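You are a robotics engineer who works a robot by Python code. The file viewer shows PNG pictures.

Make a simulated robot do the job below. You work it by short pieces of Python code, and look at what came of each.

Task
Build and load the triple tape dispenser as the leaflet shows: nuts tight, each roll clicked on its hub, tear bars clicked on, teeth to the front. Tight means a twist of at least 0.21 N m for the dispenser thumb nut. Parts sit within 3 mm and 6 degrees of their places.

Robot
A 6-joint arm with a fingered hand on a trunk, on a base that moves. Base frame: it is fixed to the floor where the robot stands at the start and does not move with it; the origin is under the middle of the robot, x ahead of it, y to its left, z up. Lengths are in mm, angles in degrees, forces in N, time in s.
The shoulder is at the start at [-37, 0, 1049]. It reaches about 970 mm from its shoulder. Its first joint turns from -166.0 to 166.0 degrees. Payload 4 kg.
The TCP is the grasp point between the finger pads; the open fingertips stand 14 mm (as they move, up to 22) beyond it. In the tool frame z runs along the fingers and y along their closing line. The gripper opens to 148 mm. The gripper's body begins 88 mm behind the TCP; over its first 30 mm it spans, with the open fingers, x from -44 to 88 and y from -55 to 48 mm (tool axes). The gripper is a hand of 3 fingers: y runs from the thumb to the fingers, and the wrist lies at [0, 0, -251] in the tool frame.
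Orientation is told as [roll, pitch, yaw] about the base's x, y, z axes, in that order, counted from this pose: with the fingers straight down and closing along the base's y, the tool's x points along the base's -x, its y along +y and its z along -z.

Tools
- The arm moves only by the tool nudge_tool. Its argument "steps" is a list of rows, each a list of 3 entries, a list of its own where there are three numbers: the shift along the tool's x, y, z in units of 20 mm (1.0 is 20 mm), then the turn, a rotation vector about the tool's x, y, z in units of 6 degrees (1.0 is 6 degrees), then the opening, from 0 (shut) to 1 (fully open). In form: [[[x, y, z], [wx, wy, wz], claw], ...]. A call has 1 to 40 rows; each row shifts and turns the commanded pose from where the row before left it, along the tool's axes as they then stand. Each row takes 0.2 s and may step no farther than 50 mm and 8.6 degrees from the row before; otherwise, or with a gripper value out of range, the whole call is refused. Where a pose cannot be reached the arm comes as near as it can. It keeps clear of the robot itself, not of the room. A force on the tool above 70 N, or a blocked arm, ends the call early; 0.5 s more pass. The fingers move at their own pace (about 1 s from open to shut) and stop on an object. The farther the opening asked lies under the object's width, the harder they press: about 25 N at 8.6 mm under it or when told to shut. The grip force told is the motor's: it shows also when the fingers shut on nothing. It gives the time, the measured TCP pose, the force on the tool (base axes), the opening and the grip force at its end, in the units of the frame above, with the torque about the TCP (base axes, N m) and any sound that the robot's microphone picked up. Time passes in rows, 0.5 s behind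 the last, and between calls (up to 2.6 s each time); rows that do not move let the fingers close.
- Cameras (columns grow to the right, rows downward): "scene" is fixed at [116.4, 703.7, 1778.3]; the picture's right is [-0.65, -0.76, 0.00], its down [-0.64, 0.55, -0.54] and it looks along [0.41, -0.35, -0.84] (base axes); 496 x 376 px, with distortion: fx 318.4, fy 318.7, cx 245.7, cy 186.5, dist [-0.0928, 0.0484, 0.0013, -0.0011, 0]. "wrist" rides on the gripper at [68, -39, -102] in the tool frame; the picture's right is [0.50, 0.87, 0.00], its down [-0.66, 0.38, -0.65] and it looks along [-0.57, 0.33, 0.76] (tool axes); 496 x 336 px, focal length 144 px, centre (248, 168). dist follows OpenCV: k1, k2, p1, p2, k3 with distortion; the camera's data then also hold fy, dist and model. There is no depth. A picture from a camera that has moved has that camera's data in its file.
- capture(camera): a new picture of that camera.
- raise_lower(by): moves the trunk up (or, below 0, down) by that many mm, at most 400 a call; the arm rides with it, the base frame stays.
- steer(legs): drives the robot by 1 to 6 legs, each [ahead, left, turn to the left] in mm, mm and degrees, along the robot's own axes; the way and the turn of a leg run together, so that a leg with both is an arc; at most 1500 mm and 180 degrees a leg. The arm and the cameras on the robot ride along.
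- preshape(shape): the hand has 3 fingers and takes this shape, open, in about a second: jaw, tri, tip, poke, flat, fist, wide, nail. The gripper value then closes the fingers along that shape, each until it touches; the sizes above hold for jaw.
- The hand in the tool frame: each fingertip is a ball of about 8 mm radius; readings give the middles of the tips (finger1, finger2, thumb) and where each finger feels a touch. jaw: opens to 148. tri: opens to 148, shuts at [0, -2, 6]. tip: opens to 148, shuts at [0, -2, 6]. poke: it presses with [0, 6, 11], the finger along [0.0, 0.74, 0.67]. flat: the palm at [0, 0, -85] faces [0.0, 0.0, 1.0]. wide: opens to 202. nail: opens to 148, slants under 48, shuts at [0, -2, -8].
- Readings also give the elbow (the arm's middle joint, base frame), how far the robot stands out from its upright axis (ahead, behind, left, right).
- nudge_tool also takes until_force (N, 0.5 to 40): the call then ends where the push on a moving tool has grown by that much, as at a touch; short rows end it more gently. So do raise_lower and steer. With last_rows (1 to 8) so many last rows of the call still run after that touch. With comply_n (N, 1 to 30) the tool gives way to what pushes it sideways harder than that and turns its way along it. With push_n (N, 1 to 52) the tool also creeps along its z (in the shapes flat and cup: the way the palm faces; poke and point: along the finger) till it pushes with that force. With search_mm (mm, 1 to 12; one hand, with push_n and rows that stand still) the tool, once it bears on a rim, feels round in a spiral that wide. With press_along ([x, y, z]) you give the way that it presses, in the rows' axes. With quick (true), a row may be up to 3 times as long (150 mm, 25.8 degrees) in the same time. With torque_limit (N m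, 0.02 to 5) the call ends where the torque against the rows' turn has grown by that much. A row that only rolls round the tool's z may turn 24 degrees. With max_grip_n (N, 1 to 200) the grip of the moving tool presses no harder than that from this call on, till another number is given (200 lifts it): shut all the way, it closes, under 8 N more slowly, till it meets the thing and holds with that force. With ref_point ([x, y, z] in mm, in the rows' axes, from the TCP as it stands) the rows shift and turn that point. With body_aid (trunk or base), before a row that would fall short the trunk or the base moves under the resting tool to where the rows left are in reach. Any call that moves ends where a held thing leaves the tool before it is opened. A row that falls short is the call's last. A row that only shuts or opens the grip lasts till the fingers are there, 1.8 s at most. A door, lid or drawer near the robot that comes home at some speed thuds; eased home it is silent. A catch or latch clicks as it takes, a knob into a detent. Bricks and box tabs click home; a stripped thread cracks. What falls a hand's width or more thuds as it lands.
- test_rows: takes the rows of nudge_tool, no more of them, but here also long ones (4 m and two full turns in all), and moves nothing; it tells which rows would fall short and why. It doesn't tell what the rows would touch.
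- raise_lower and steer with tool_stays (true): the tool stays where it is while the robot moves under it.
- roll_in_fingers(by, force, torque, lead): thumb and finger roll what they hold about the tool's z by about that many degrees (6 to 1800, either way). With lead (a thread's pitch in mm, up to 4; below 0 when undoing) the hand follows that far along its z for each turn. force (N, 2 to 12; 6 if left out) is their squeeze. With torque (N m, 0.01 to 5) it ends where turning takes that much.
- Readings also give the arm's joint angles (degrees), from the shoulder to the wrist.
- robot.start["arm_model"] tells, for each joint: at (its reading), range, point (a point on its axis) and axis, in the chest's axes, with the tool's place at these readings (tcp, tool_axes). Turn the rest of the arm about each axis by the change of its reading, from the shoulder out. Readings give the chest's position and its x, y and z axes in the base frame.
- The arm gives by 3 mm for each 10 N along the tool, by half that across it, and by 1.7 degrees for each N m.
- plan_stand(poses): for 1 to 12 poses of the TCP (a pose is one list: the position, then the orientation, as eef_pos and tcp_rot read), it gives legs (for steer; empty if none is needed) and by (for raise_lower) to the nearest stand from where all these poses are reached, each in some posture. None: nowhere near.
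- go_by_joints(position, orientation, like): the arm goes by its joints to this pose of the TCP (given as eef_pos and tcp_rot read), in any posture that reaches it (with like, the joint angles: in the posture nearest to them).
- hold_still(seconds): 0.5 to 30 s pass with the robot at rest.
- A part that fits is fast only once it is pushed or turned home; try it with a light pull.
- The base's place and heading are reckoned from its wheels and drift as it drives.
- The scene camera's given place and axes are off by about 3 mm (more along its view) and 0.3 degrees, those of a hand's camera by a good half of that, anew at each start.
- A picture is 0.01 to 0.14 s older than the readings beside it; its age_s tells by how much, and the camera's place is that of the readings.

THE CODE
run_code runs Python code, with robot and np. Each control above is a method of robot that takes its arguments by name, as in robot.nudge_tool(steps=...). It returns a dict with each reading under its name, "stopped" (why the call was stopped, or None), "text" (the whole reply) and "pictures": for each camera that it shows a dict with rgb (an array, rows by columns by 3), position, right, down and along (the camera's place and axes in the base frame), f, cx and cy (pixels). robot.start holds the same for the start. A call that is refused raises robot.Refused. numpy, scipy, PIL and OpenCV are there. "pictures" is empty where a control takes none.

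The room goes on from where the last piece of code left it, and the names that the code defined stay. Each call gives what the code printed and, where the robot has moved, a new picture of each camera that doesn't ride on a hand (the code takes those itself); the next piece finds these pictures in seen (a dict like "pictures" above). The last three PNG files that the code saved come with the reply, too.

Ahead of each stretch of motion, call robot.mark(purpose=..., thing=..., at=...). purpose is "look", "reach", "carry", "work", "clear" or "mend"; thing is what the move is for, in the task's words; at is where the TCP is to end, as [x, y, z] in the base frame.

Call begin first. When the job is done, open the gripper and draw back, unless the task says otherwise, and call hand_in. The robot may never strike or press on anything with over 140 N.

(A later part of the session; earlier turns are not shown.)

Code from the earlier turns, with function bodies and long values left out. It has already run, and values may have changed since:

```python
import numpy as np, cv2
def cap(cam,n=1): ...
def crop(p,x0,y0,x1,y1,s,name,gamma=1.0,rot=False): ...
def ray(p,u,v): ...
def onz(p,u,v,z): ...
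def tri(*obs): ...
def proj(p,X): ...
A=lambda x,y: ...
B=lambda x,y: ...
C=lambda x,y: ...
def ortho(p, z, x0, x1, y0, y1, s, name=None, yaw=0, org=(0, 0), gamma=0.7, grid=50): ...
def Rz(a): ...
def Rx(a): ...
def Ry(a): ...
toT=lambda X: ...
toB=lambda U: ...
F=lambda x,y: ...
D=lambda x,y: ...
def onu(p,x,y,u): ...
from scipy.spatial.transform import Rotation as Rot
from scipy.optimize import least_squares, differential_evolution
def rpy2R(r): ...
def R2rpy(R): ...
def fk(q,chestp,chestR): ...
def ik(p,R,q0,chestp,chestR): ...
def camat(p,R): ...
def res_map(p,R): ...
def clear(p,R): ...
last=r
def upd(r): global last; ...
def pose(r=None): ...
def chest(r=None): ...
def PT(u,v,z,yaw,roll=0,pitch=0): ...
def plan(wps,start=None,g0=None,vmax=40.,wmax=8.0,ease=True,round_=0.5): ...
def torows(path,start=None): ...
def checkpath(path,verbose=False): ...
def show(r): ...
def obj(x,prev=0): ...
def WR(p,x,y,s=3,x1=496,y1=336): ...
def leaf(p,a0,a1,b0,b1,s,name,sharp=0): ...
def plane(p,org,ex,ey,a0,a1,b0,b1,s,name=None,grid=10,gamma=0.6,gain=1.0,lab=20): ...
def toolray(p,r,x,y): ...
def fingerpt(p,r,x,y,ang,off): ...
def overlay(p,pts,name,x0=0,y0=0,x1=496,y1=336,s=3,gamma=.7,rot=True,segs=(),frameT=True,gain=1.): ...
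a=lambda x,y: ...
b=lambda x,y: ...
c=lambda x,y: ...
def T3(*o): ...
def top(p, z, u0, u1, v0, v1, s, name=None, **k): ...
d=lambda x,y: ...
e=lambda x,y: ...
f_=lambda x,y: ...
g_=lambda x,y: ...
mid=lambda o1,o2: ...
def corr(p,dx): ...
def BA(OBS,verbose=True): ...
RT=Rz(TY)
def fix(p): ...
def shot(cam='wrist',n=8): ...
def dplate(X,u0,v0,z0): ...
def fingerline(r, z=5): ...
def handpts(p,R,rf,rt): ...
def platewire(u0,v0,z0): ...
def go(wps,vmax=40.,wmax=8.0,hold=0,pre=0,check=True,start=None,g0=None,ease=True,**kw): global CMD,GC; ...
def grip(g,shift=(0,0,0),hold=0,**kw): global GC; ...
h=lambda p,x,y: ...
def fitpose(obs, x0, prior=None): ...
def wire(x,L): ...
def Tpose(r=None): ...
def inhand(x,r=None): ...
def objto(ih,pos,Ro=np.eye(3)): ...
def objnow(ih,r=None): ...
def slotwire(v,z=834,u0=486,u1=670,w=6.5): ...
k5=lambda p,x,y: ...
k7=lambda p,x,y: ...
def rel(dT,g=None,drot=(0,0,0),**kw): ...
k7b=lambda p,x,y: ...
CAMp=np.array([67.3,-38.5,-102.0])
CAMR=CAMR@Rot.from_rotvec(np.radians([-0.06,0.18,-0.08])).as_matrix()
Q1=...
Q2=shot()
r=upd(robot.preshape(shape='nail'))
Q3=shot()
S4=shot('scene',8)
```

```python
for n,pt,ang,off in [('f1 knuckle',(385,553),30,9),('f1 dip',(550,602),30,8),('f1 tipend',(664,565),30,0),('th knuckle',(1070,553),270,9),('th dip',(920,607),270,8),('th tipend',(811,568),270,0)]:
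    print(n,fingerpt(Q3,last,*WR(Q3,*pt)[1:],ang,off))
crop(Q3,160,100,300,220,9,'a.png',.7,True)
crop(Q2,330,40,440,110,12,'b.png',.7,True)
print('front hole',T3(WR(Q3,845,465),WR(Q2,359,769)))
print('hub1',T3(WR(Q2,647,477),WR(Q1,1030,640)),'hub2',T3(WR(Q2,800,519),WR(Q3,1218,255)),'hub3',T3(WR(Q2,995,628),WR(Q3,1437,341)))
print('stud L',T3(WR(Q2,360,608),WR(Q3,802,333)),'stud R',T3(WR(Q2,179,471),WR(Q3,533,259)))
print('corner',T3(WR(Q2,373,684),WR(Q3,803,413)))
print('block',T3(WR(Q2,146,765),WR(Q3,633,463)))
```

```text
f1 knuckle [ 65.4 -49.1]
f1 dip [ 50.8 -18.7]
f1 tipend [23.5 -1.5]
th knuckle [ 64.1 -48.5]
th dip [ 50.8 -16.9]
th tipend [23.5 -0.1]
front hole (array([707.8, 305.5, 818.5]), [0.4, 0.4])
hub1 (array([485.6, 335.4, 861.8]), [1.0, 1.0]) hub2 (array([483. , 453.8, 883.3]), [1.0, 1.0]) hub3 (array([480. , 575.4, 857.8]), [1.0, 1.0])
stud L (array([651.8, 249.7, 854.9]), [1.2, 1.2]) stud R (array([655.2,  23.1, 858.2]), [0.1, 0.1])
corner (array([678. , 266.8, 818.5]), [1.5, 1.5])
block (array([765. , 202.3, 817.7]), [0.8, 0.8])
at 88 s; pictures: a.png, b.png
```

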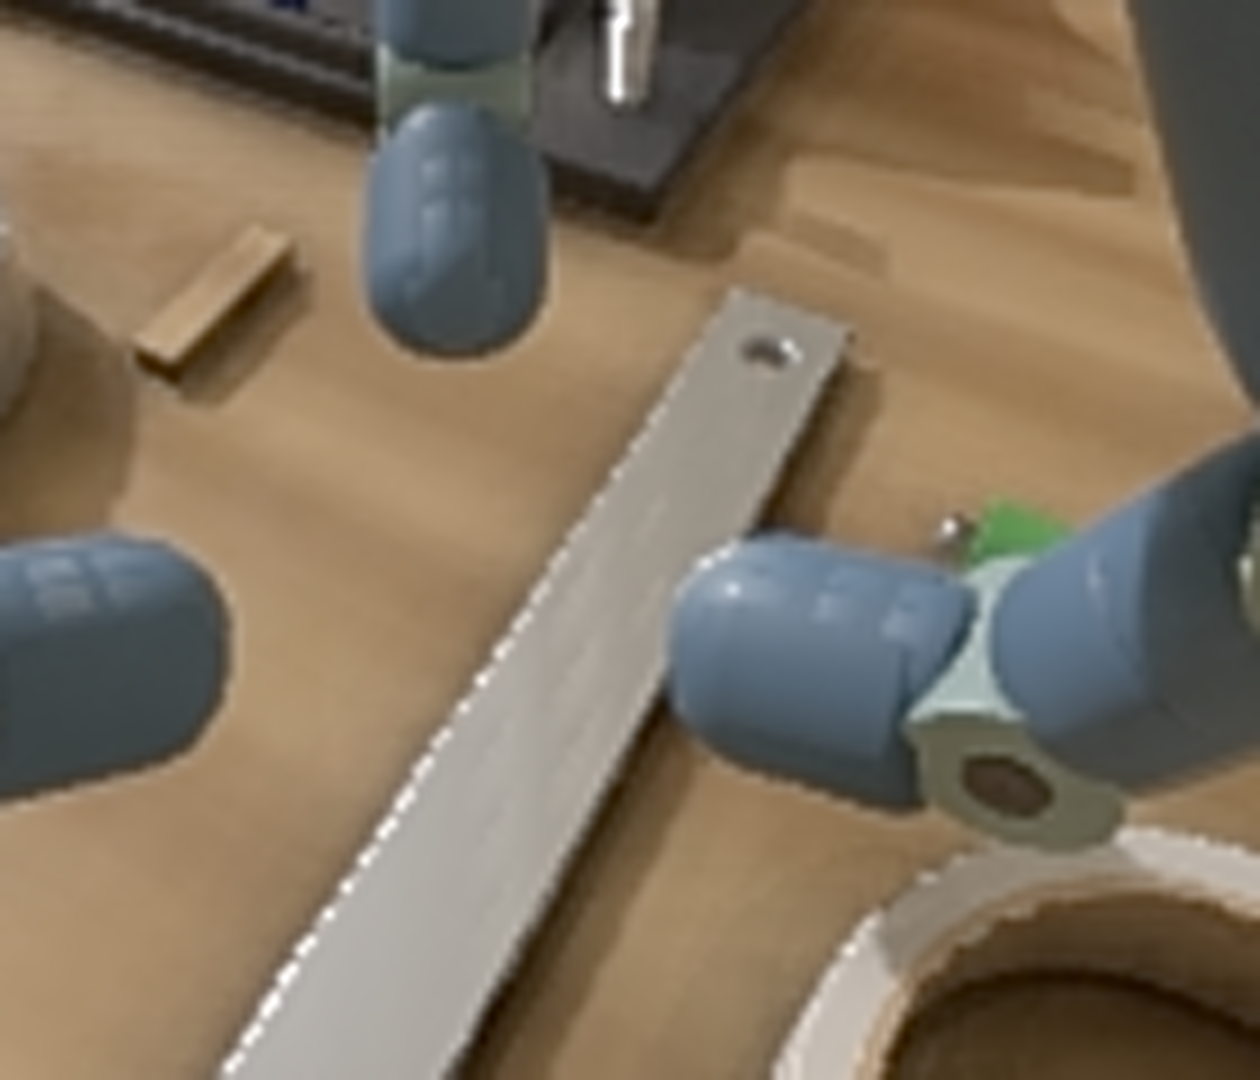

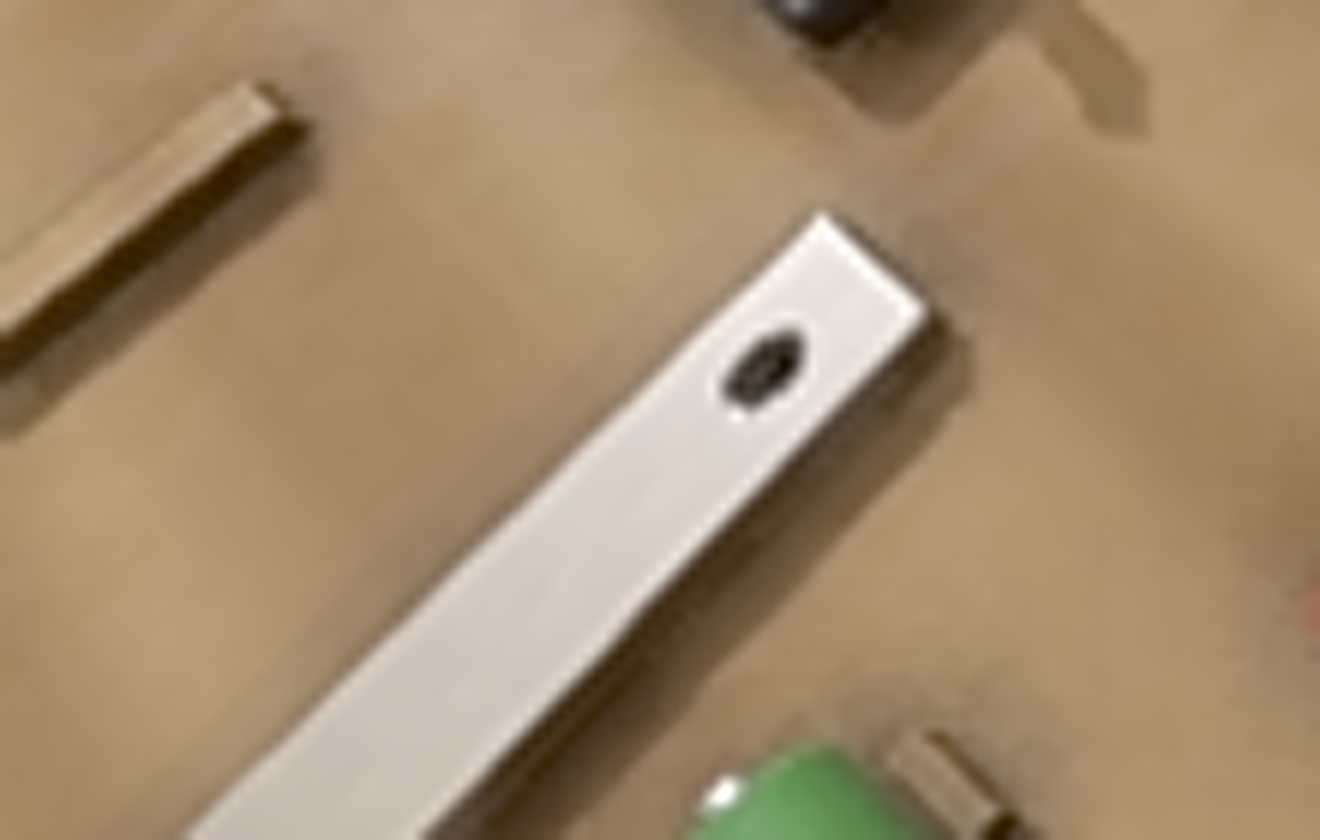

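```python
go([PT(821,308,862,-95)+(48/148,),PT(821.3,312.5,848,-8),PT(821.3,312.8,828,0)],vmax=12)
Q4=shot(); crop(Q4,0,0,496,336,3,'a.png',.7,True)
top(Q4,817,690,960,240,400,5,'b.png',gamma=.7)
def tipsT(r=None):
    r=r or last; p,R=Tpose(r); return np.array([p+R@np.array(t) for t in r['fingertips']])
def camtool(s):
    q=s['raw']; R=np.stack([q['right'],q['down'],q['along']],1)@CAMR.T; return toT(q['position']-R@CAMp),RT.T@R
print(tipsT(),camtool(Q4)[0])
```

```text
rows 25 ik err 0.0 qmin [ -5.6  53.4  68.5  -0.7  47.2 -86.5] qmax [-4.8 59.2 70.4 -0.4 51.  88.4]
t 93.8 T: [821.9 312.7 830.1] rpyT [-0.3 -0.2  0.3] F [0.5 0.2 0.1] M [-0.0, -0.01, 0.01] w 47.9 ff 0.1 q [-5.8, 59.1, 0.0, 68.6, -1.1, 47.1, -86.3]
    fingertips: [[27.4, 15.9, -7.9], [-26.6, 16.2, -7.9], [-0.4, -32.4, -7.8]]
    joints allow a turn about the tool's z of: [250.0, -80.0]
    stops so far: 1
[[794.3 328.5 837.8]
 [848.3 329.  838. ]
 [822.4 280.3 838.1]] [821.5 310.2 829.6]
at 94 s; pictures: scene, a.png, b.png
```

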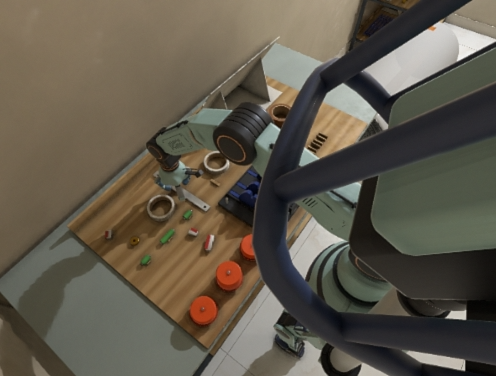

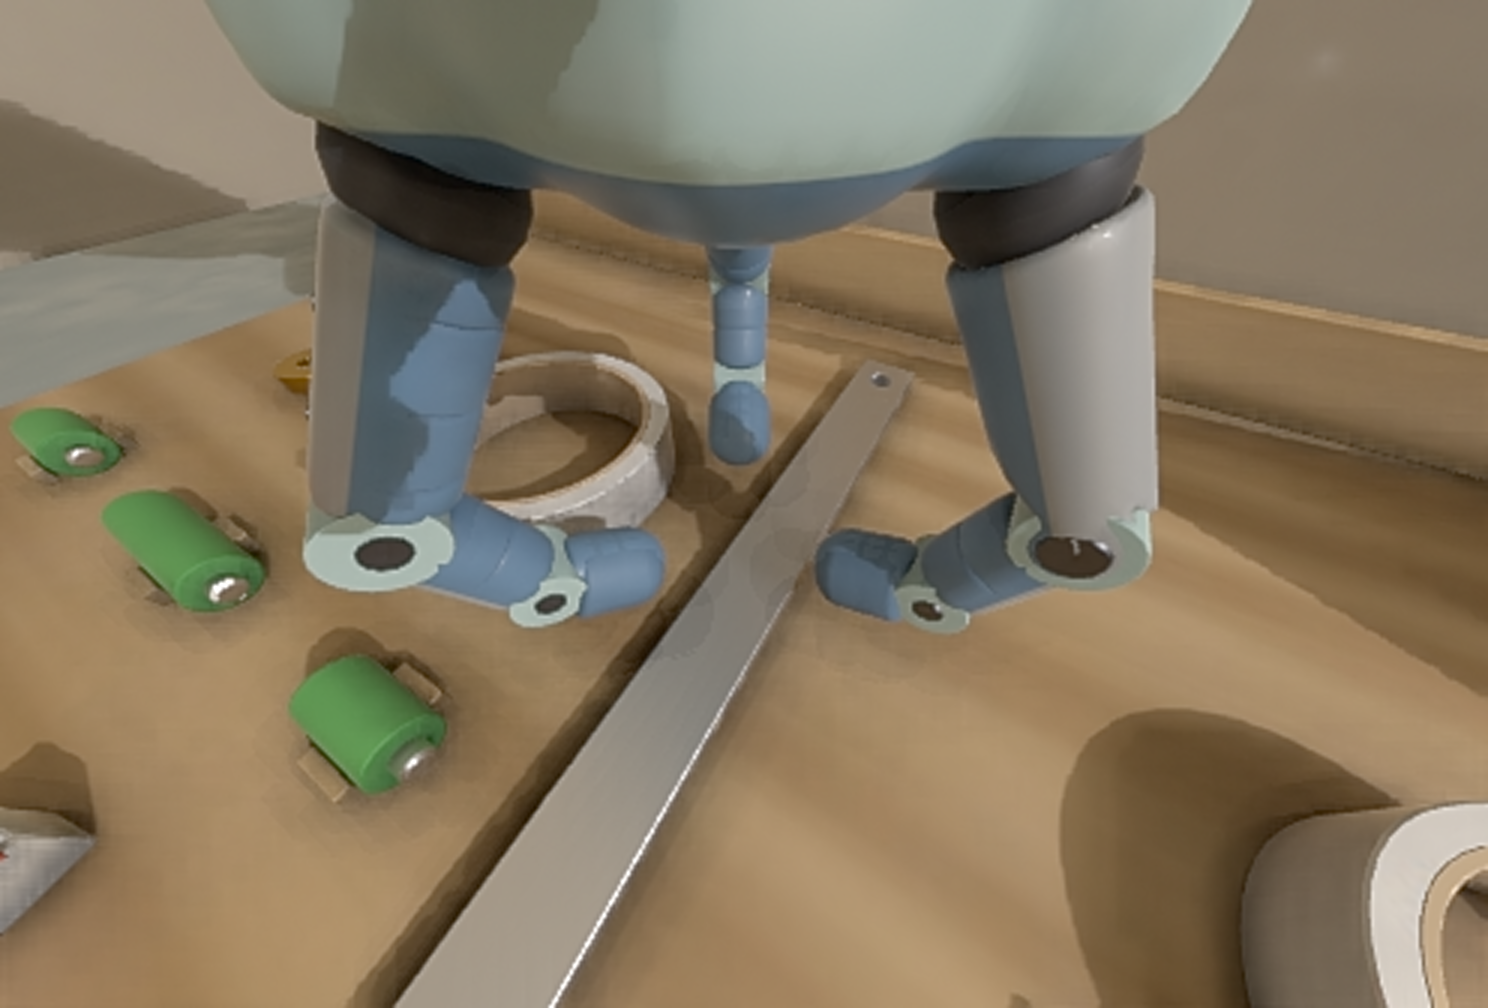

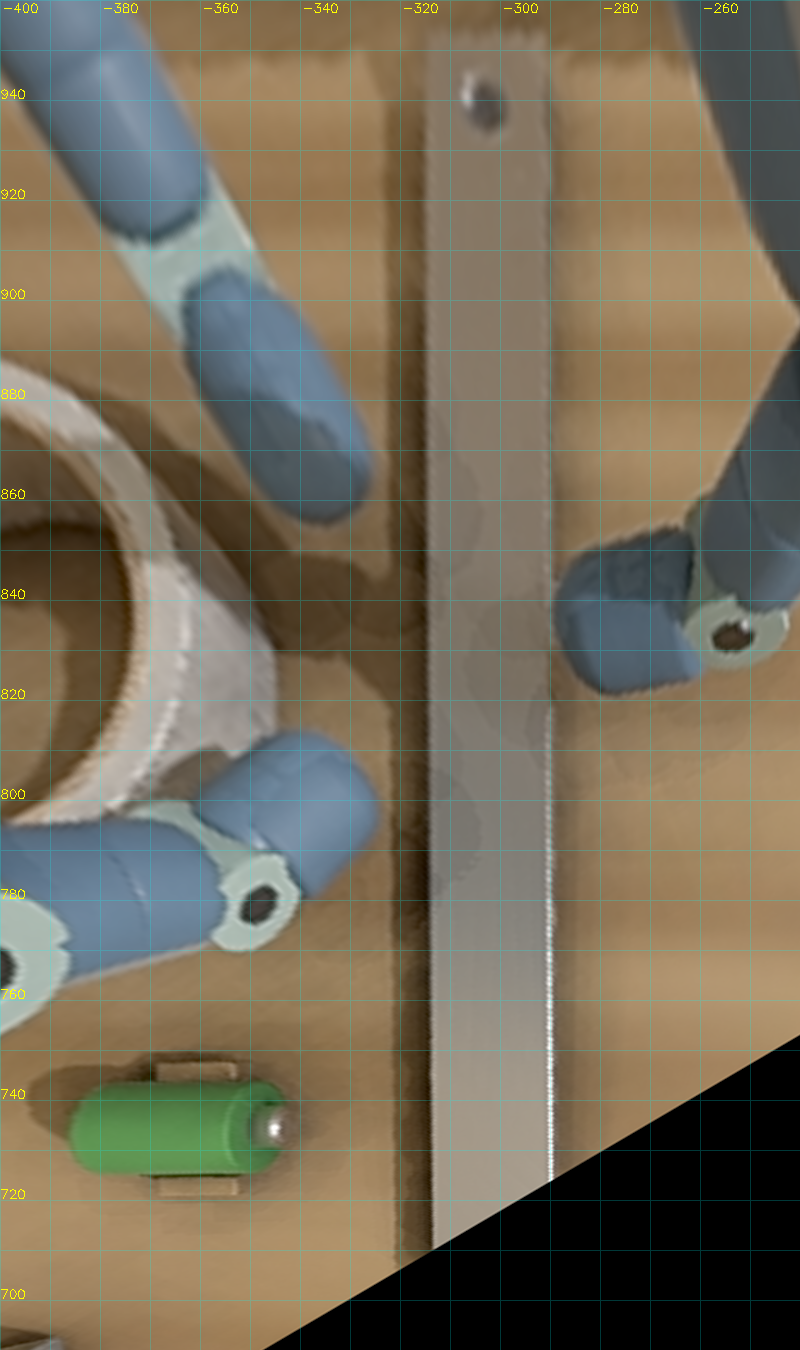

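```python
go([rel([0,0,-10]),rel([0,0,-26])],vmax=5,until_force=3)
print(tipsT())
```

```text
rows 7 ik err 0.0 qmin [ -5.7  59.2  67.4  -1.1  45.4 -86.4] qmax [ -5.7  61.8  68.6  -1.1  46.9 -86.4]
t 95.7 T: [821.4 312.3 808.7] rpyT [-0.4  0.   0.1] F [0.4 0.2 0.6] M [0.04, 0.03, -0.03] w 48.6 ff 0.0 q [-5.8, 61.3, 0.0, 67.7, -1.1, 45.7, -86.2]
    fingertips: [[27.4, 15.9, -7.9], [-26.6, 16.2, -7.9], [-0.4, -32.4, -7.8]]
    touch: [[20.9, 17.2, 0.0], -, -]
    joints allow a turn about the tool's z of: [250.0, -80.0]
    stops so far: 1
    stopped in row 7: the force on the tool changed by as much as was asked; the commanded pose now lies on the row's line, as far along as the tool got
[[793.9 328.2 816.5]
 [847.9 328.6 816.5]
 [821.8 279.9 816.7]]
at 96 s; pictures: scene
```

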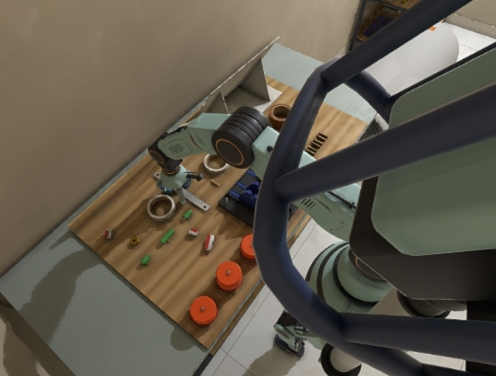

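```python
r=grip(0,hold=4,push_n=3,max_grip_n=12)
Q5=shot(); crop(Q5,100,0,400,230,5,'a.png',.7,True)
```

```text
t 97.6 T: [820.8 312.7 807.2] rpyT [-0.4  0.   0.1] F [ 0.2 -0.7  2. ] M [-0.01, 0.02, -0.03] w 27.9 ff 11.7 q [-5.8, 61.4, 0.0, 67.8, -1.2, 45.6, -86.1]
    mean force: [-0.7, -0.09, 2.63]
    fingertips: [[12.1, 11.5, -10.3], [-14.0, 11.6, -10.7], [-0.8, -25.1, -8.8]]
    touch: [[8.5, 4.4, -5.0], [-12.2, 3.8, -5.0], [-0.9, -19.9, -6.6]]
    joints allow a turn about the tool's z of: [250.0, -80.0]
    stops so far: 1
at 98 s; pictures: scene, a.png
```

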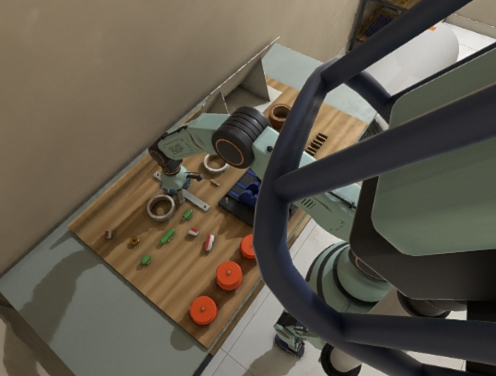

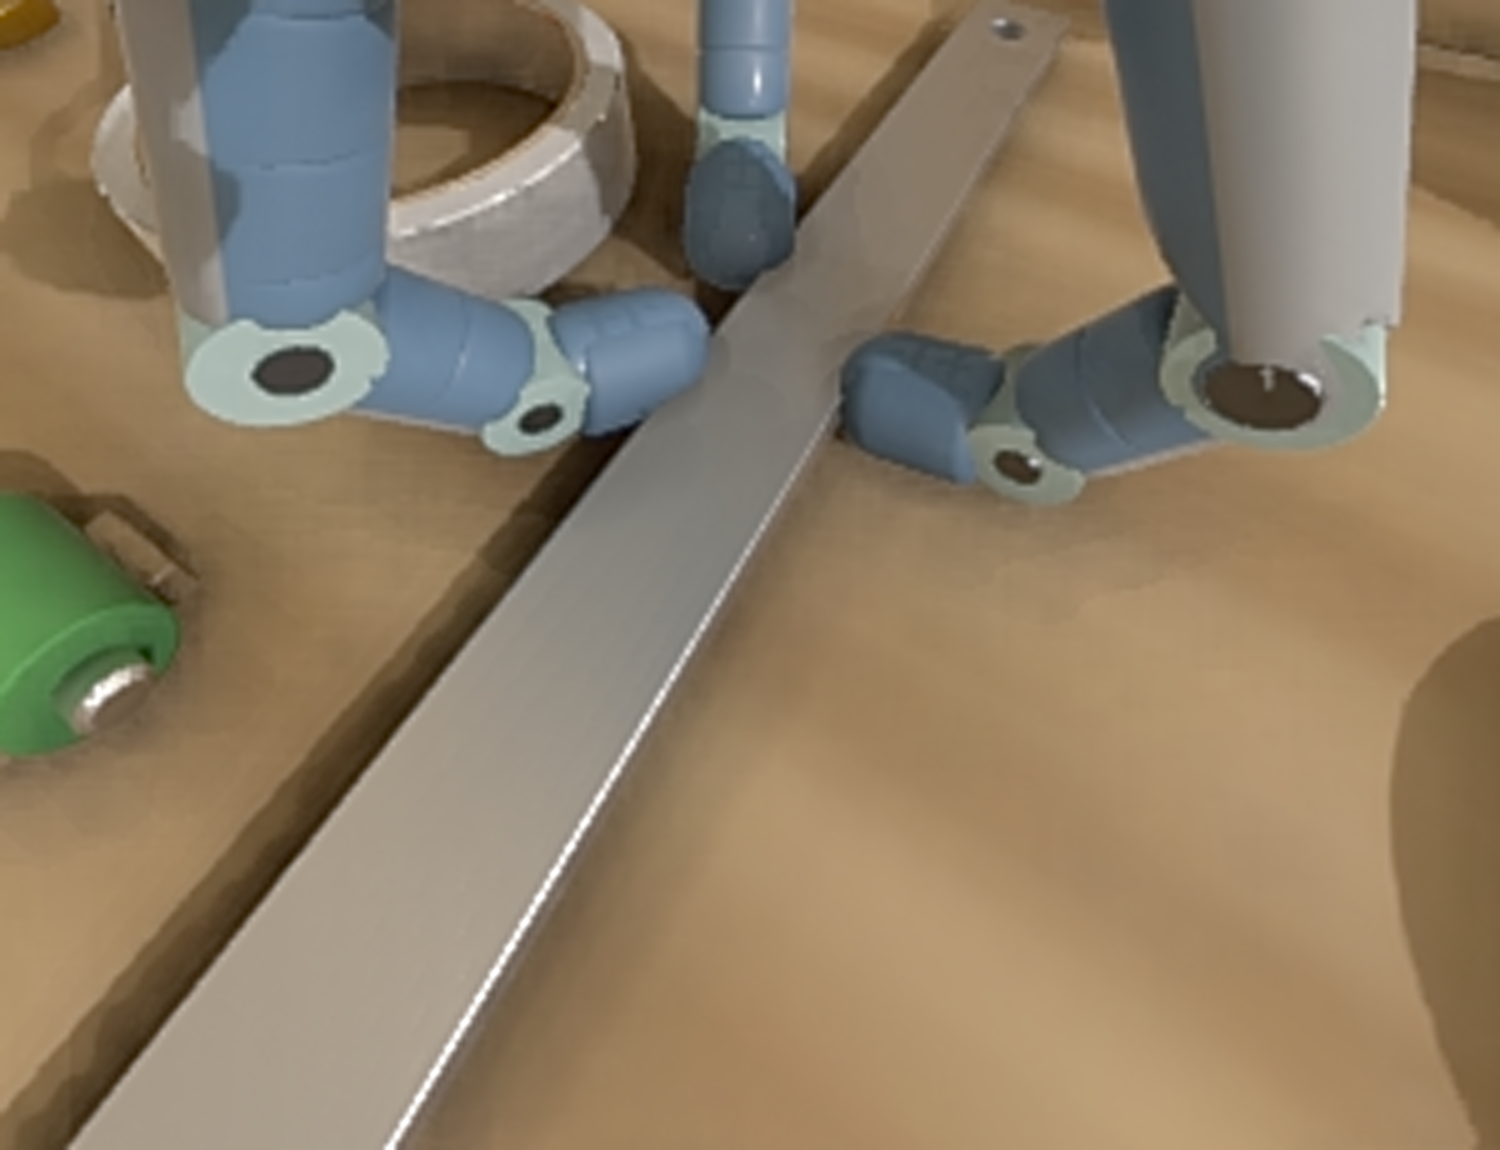

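```python
robot.mark(purpose='carry',thing='clamp bar',at=list(toB([660,135,833])))
go([rel([0,0,44])],vmax=9,hold=2)
Q6=shot(); crop(Q6,100,0,400,230,5,'a.png',.7,True)
```

```text
rows 6 ik err 0.0 qmin [ -5.8  56.7  67.8  -1.3  46.1 -86.1] qmax [ -5.8  61.   69.4  -1.2  48.8 -86.1]
t 99.4 T: [821.2 311.5 851.5] rpyT [-0.4  0.   0.1] F [ 0.3 -0.4 -0.5] M [-0.01, 0.0, 0.0] w 25.3 ff 12.1 q [-5.8, 56.7, 0.0, 69.5, -1.1, 48.6, -86.2]
    mean force: [0.0, -0.56, -1.76]
    fingertips: [[11.5, 10.2, -10.5], [-13.6, 9.7, -10.2], [-0.5, -24.9, -8.2]]
    touch: [[9.1, 3.6, -4.2], [-11.5, 4.2, -3.2], [-0.6, -19.0, -5.8]]
    joints allow a turn about the tool's z of: [250.0, -80.0]
    stops so far: 1
at 99 s; pictures: scene, a.png
```

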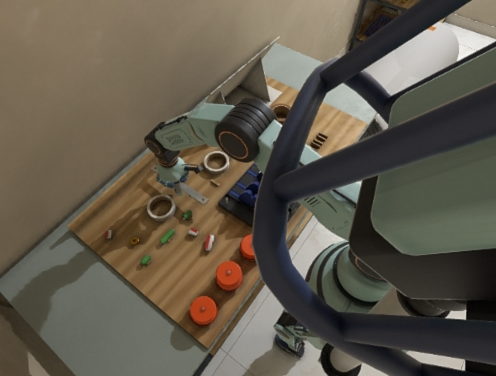

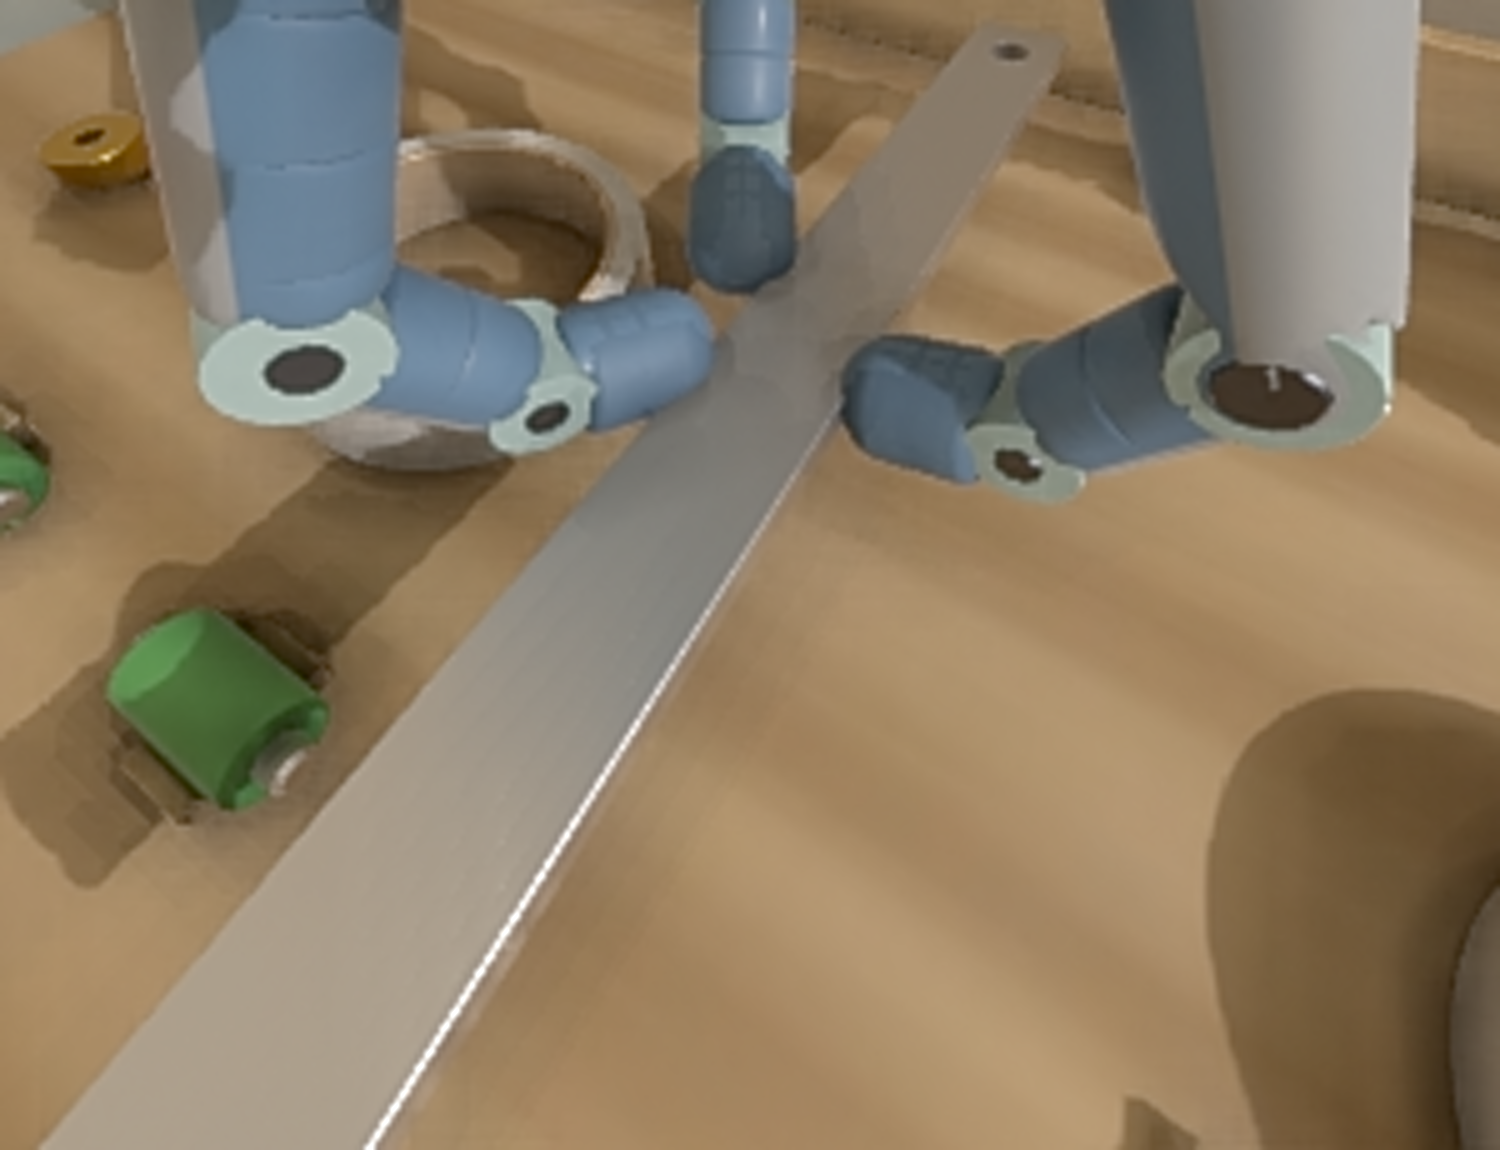

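```python
go([PT(785,280,875,-40),PT(725,195,882,-84),PT(690,150,880,-90),PT(660.3,135,874,-90)],vmax=22,wmax=6.5)
Q7=shot(); crop(Q7,0,0,496,336,3,'a.png',.7,True)
S5=shot('scene',8); crop(S5,190,130,300,240,10,'b.png',.6)
```

```text
rows 19 ik err 0.0 qmin [ -5.6  38.4  70.3  -1.2  30.4 -83. ] qmax [ 14.4  56.  106.2   2.5  48.6 -15.6]
t 103.7 T: [660.  135.5 874. ] rpyT [  0.2   0.1 -90. ] F [-0.8  0.5 -1.4] M [-0.01, 0.03, 0.02] w 25.3 ff 11.8 q [14.3, 38.4, 0.0, 106.4, 2.8, 30.2, -19.3]
    fingertips: [[9.0, 10.0, -10.9], [-12.7, 10.2, -11.0], [-0.5, -24.9, -8.2]]
    touch: [[6.7, 3.2, -3.2], [-10.0, 3.6, -4.8], [-0.1, -19.3, -6.9]]
    joints allow a turn about the tool's z of: [190.0, -150.0]
    stops so far: 1
at 104 s; pictures: scene, a.png, b.png
```

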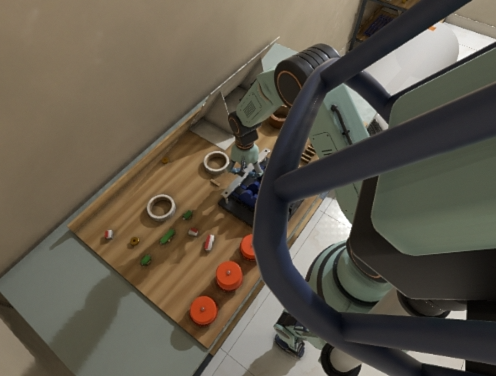

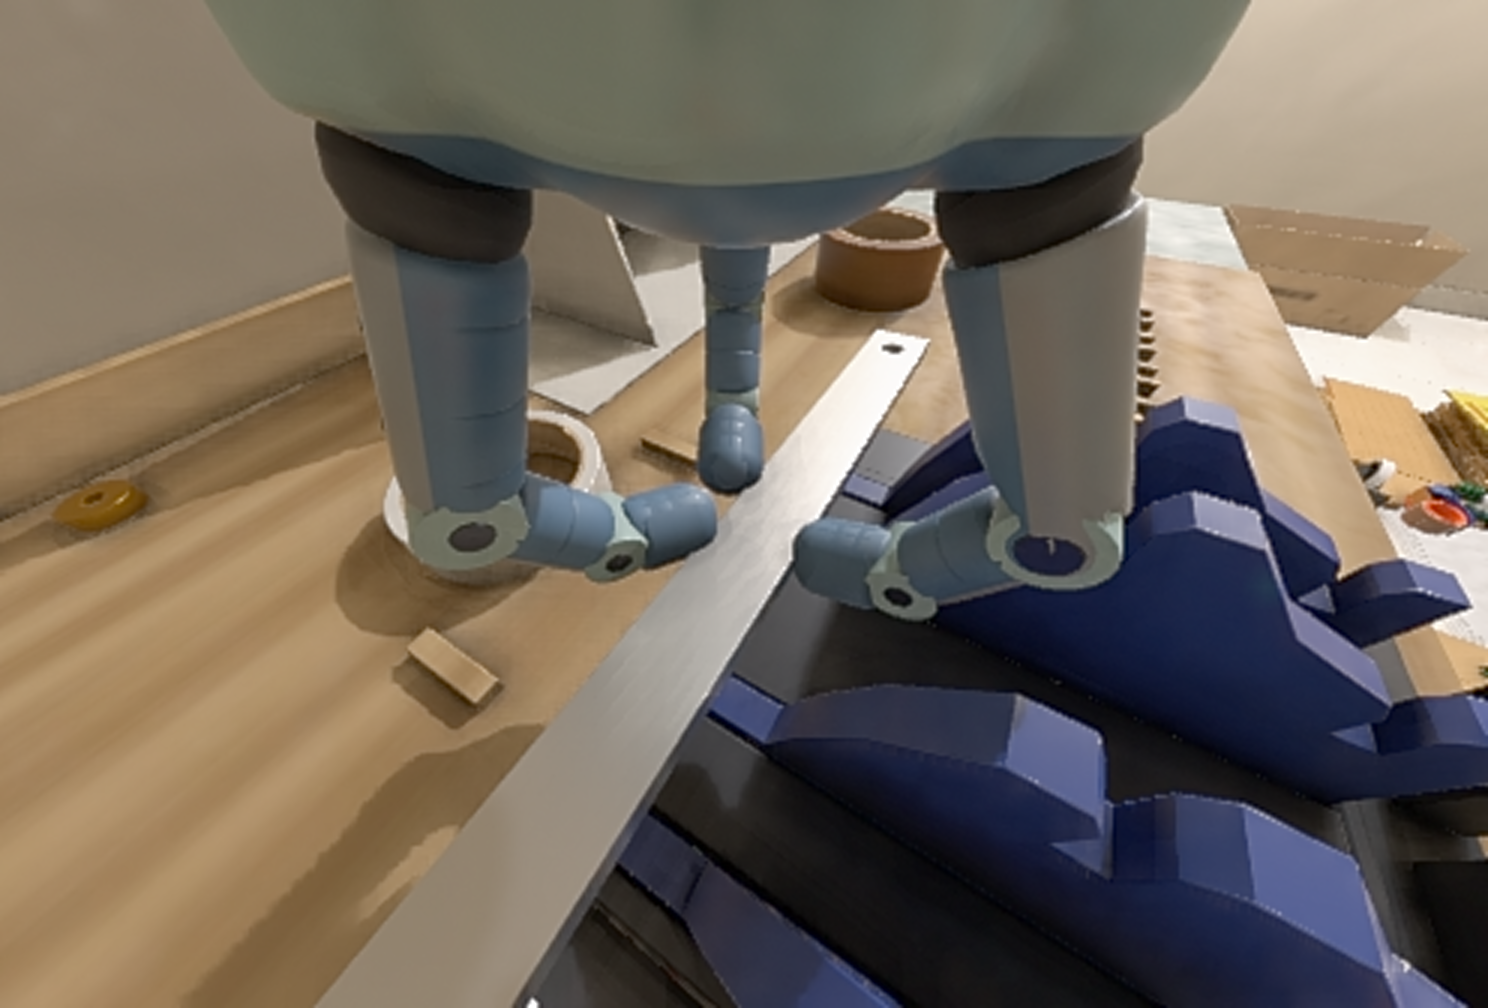

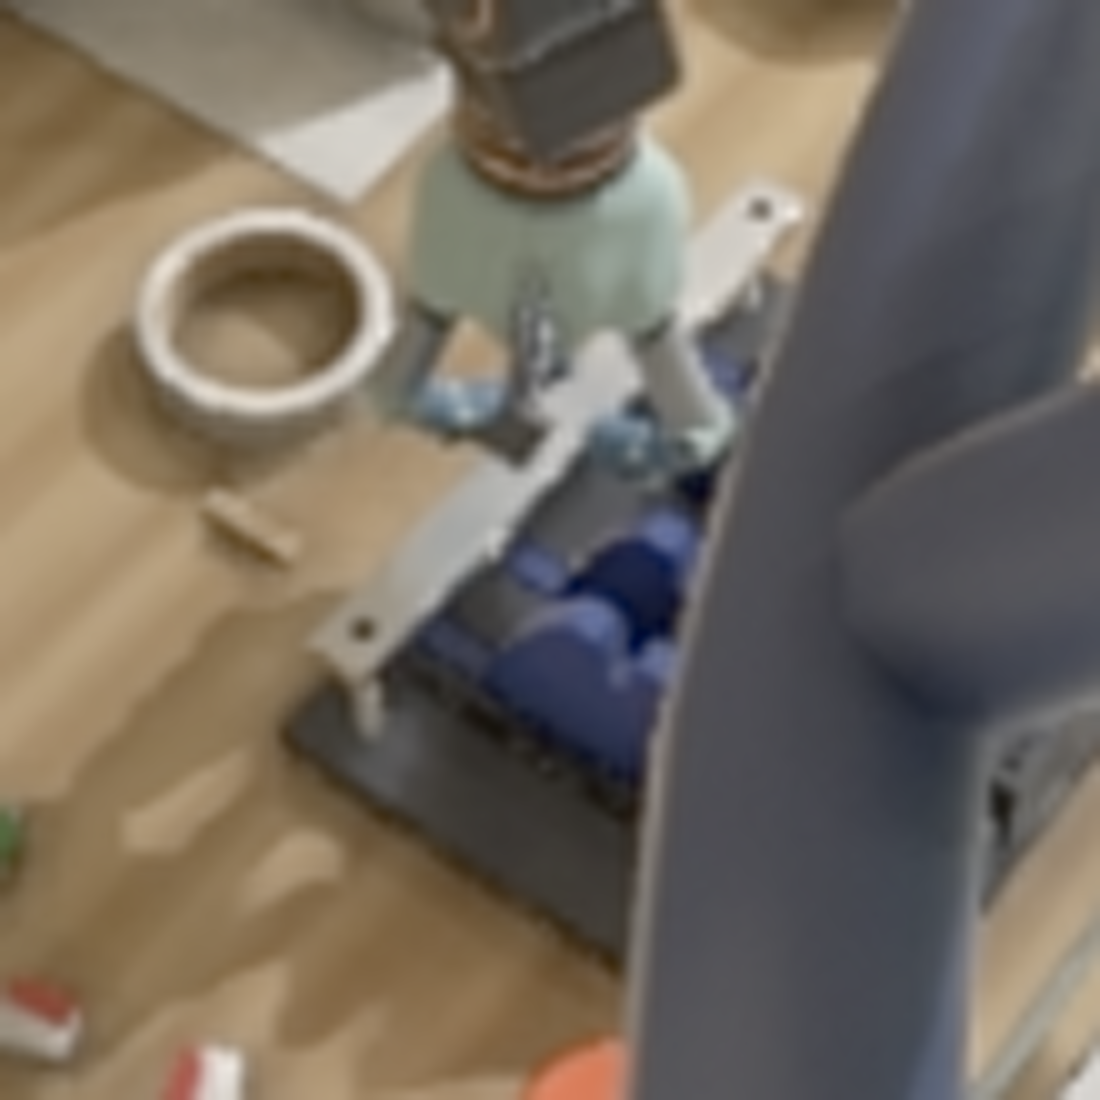

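```python
top(Q7,834,590,700,20,260,6.4,'a.png',gamma=.45,grid=5,lab=10)
crop(Q7,170,130,270,240,12,'b.png',.9,True)
crop(Q7,240,0,400,130,9,'c.png',.6,True)
print(camtool(Q7)[0],Tpose()[0])
```

```text
[659.6 135.  874.6] [660.  135.5 874. ]
at 104 s; pictures: a.png, b.png, c.png
```

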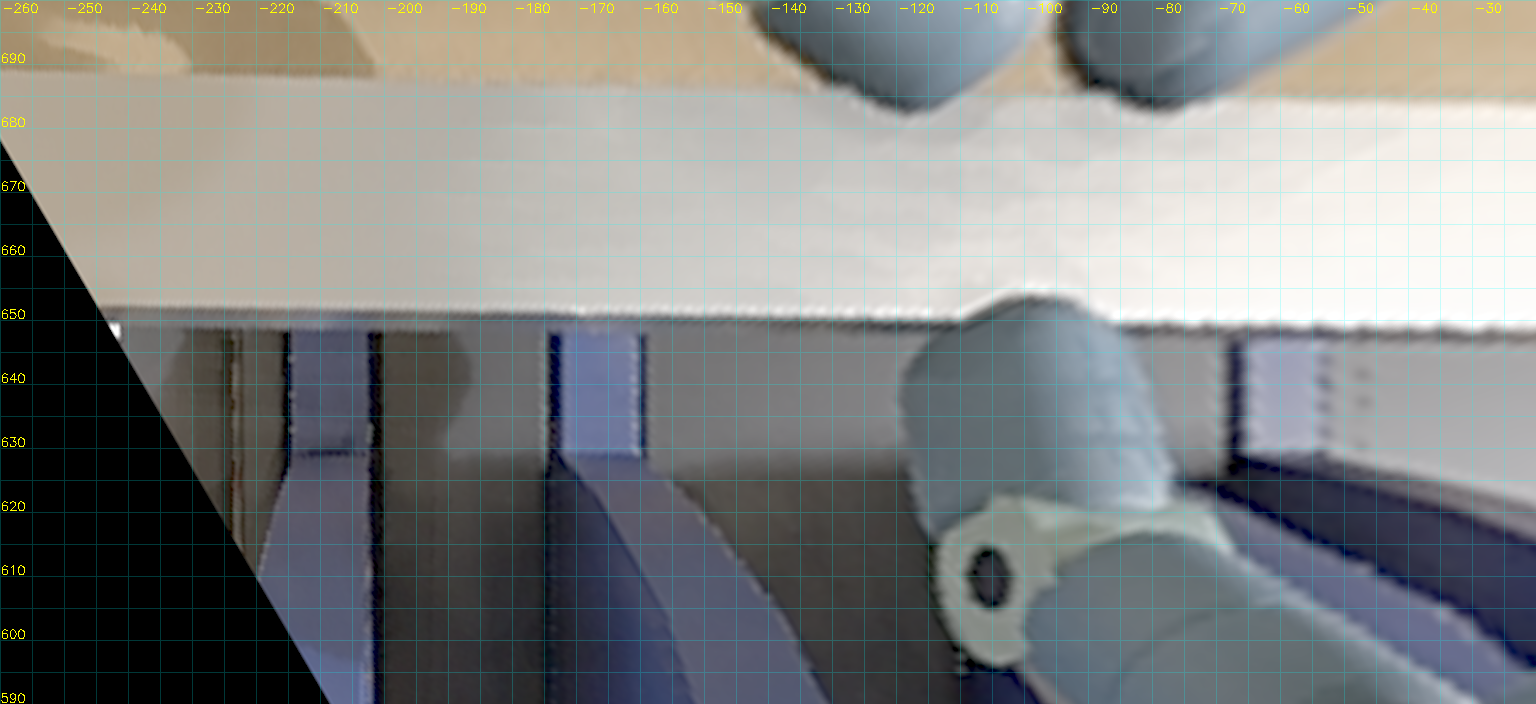

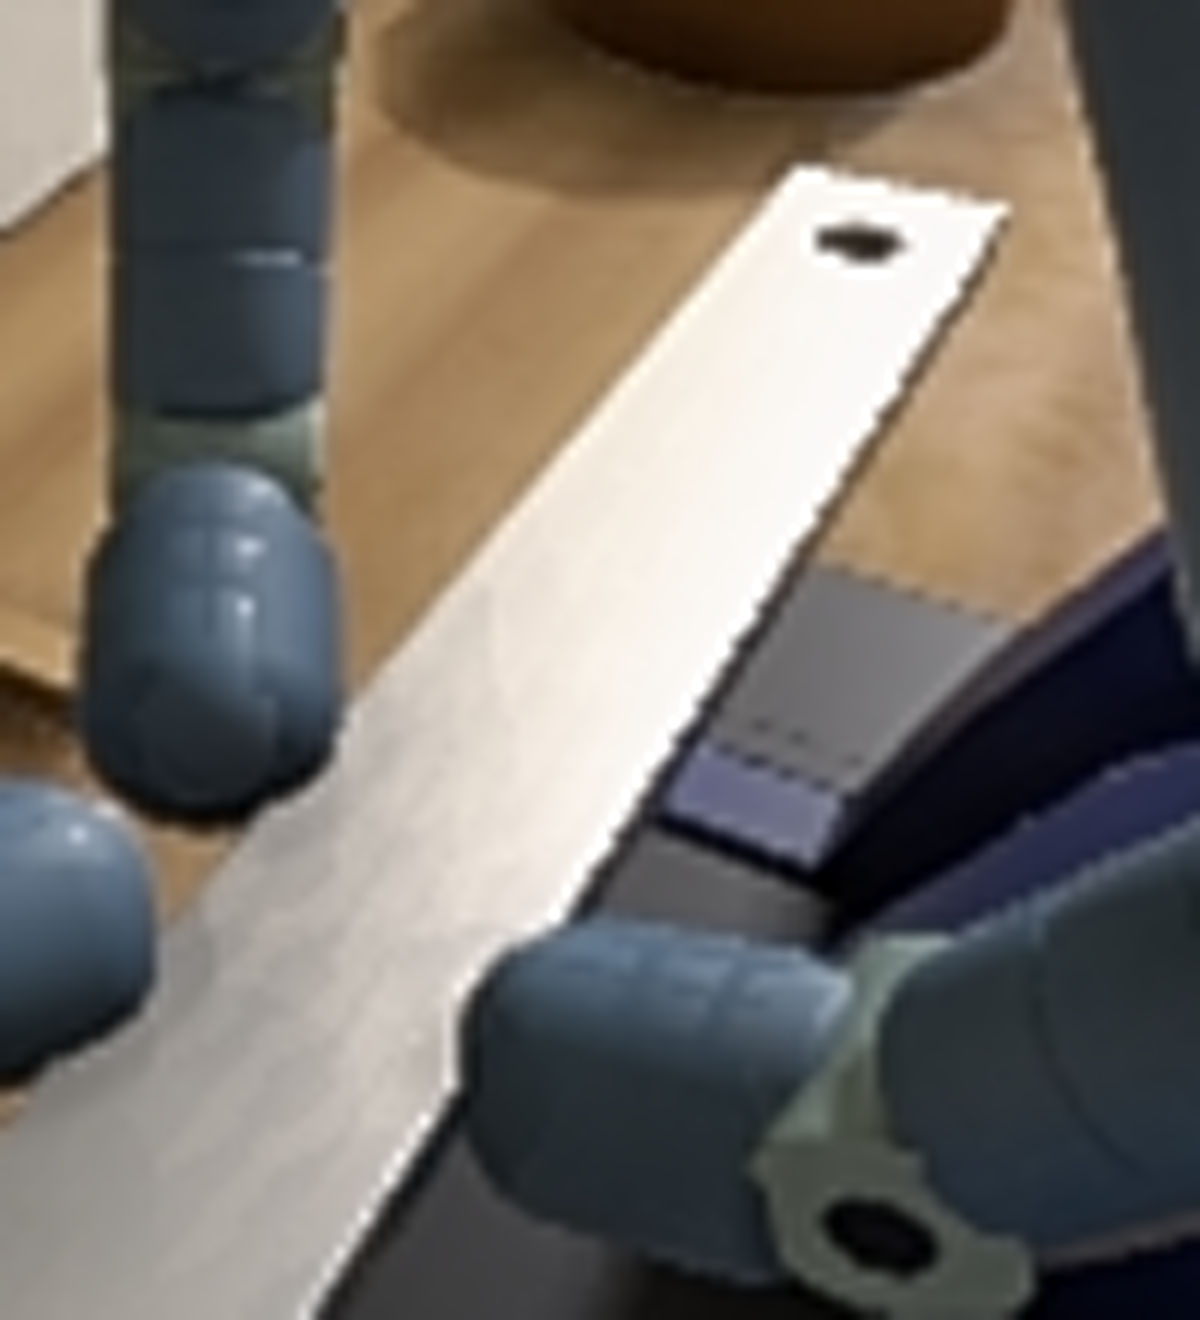

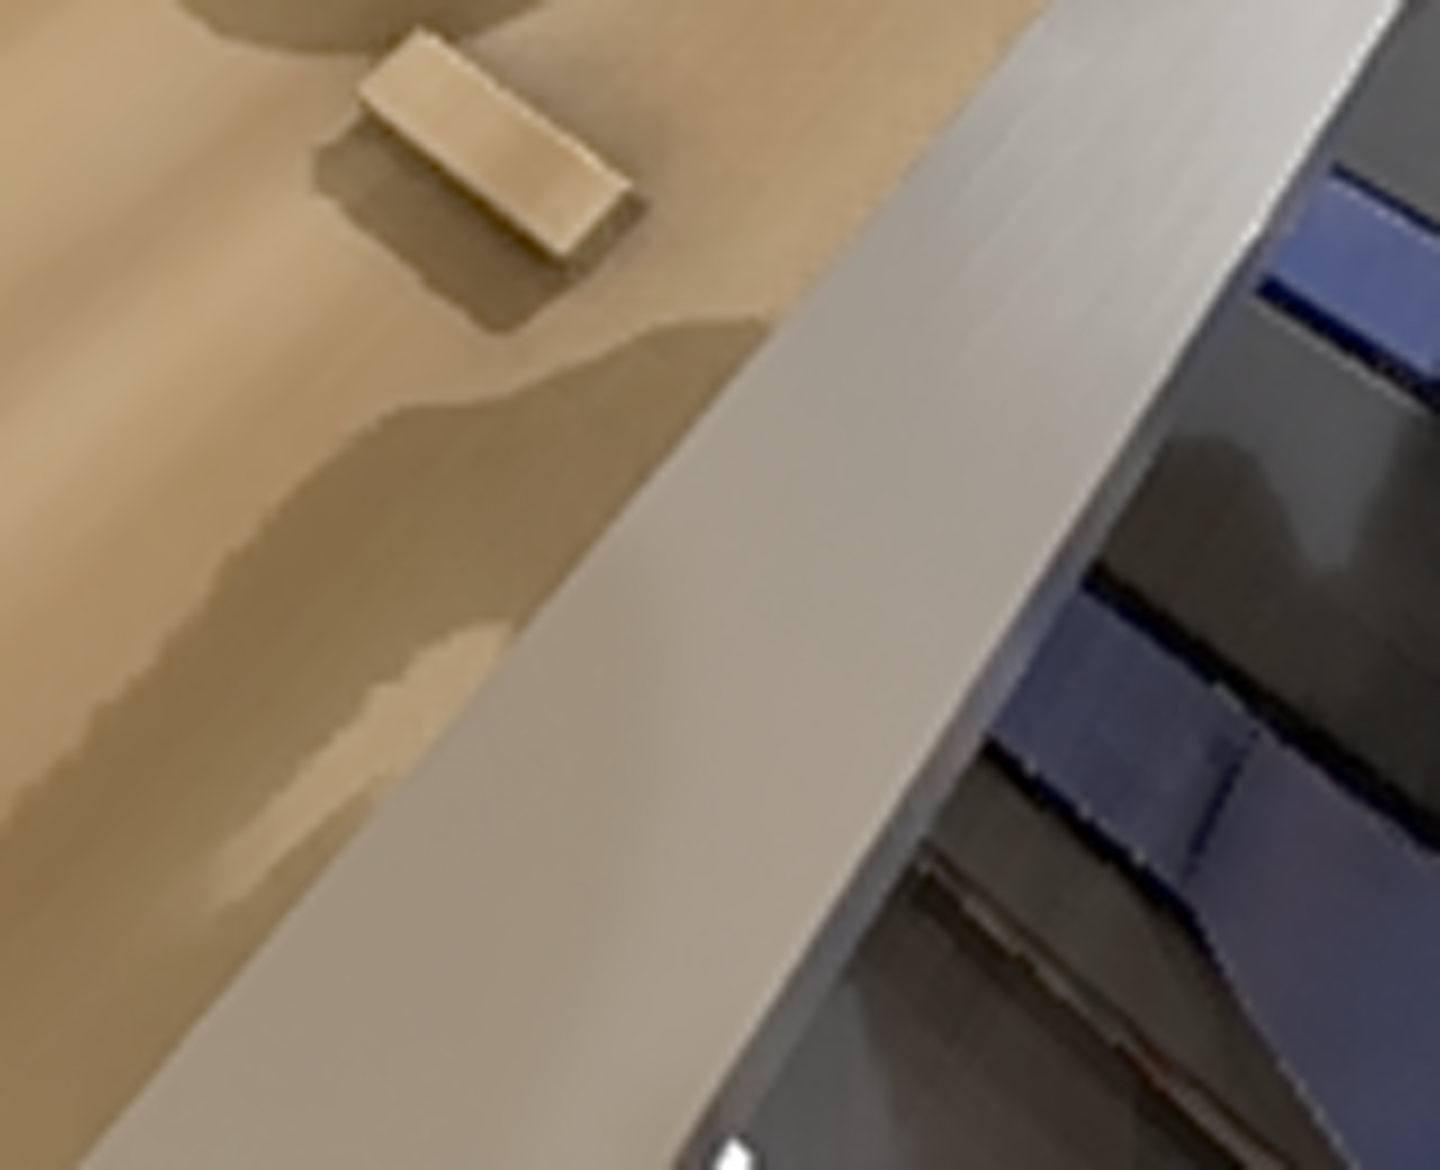

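```python
def fitbar(s,ptsP,ptsM,hole,sc=None,x0=None,zprior=None,studs=None,corners=None):
    def res(x):
        R=Rot.from_rotvec(np.radians(x[3:6])).as_matrix(); w=x[6]/2; hs=x[7]; out=[]
        for pts,sg in ((ptsP,1),(ptsM,-1)):
            a_,b_=proj(s,toB(x[:3]+np.array([[sg*w,-100,0],[sg*w,100,0]])@R.T)); n=np.array([b_[1]-a_[1],a_[0]-b_[0]]);n/=np.linalg.norm(n)
            out+=[(np.array(p[1:])-a_)@n/0.2 for p in pts]
        out+=list((proj(s,toB(x[:3]+R@[0,-hs,0]))[0]-hole[1:])/0.25)
        if sc is not None:
            S_,hl,hr,sl,sr=sc
            for hp,sp,sg,st_ in ((hl,sl,1,studs[0]),(hr,sr,-1,studs[1])):
                out+=list(((proj(S_,toB(x[:3]+R@[0,sg*hs,0]))[0]-proj(S_,toB(st_))[0])-(np.array(hp)-np.array(sp)))/0.45)
        out+=[(x[2]-zprior)/1.5,(x[6]-24)/.4,(hs-114.8)/.3,x[4]/4]
        return np.array(out)
    r=least_squares(res,np.r_[x0,24,114.8]); sd=np.sqrt(np.diag(np.linalg.inv(r.jac.T@r.jac)))
    print(np.round(r.x,2).tolist(),'sd',np.round(sd,2).tolist(),'res',r.fun)
    R=Rot.from_rotvec(np.radians(r.x[3:6])).as_matrix(); print('holes',r.x[:3]+R@[0,114.8,0],r.x[:3]+R@[0,-114.8,0]); return r.x[:6]
cc=lambda x,y:WR(Q7,x,y,9,400,130); bb=lambda x,y:WR(Q7,x,y,12,270,240); ss=lambda x,y:(190+(x+.5)/10-.5,130+(y+.5)/10-.5)
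STUD=np.array([[651.3,248.8,856],[650.7,19.4,856]])
args=(Q7,[cc(1050,0),cc(520,635),cc(80,1165),bb(790,170),bb(500,525)],[cc(1402,0),cc(1090,485),cc(668,1165),bb(1008,207),bb(720,665)],bb(858,241))
fitbar(*args,x0=[652,135,880,0,0,0],zprior=880.5)
xb=fitbar(*args,sc=(S5,ss(363,627),ss(760,207),ss(368,690),ss(757,285)),x0=[652,135,880,0,0,0],zprior=880.5,studs=STUD)
overlay(S5,list(STUD+[0.8,2.9,0]),'a.png',190,130,300,240,10,.6,rot=False);
```

```text
[651.99, 131.22, 880.33, 1.5, 1.38, -0.5, 23.95, 114.8] sd [0.41, 2.93, 1.35, 0.33, 2.58, 0.13, 0.35, 0.3] res [ 0.9 -0.3 -0.2 -0.8  0.7  1.  -2.1  0.9  0.1  0.2 -0.4 -0.3 -0.1 -0.1
  0.   0.3]
holes [653.  246.  883.3] [651.   16.5 877.3]
[652.56, 126.61, 878.53, 1.7, 0.39, -0.42, 24.15, 114.89] sd [0.3, 1.44, 0.96, 0.28, 2.53, 0.12, 0.34, 0.29] res [ 0.9 -0.2 -0.1 -0.9  0.7  1.2 -2.   0.7  0.6  0.7 -0.8  0.4  2.2  1.
  2.   6.9 -1.3  0.4  0.3  0.1]
holes [653.4 241.4 881.9] [651.7  11.9 875.1]
at 104 s; pictures: a.png
```

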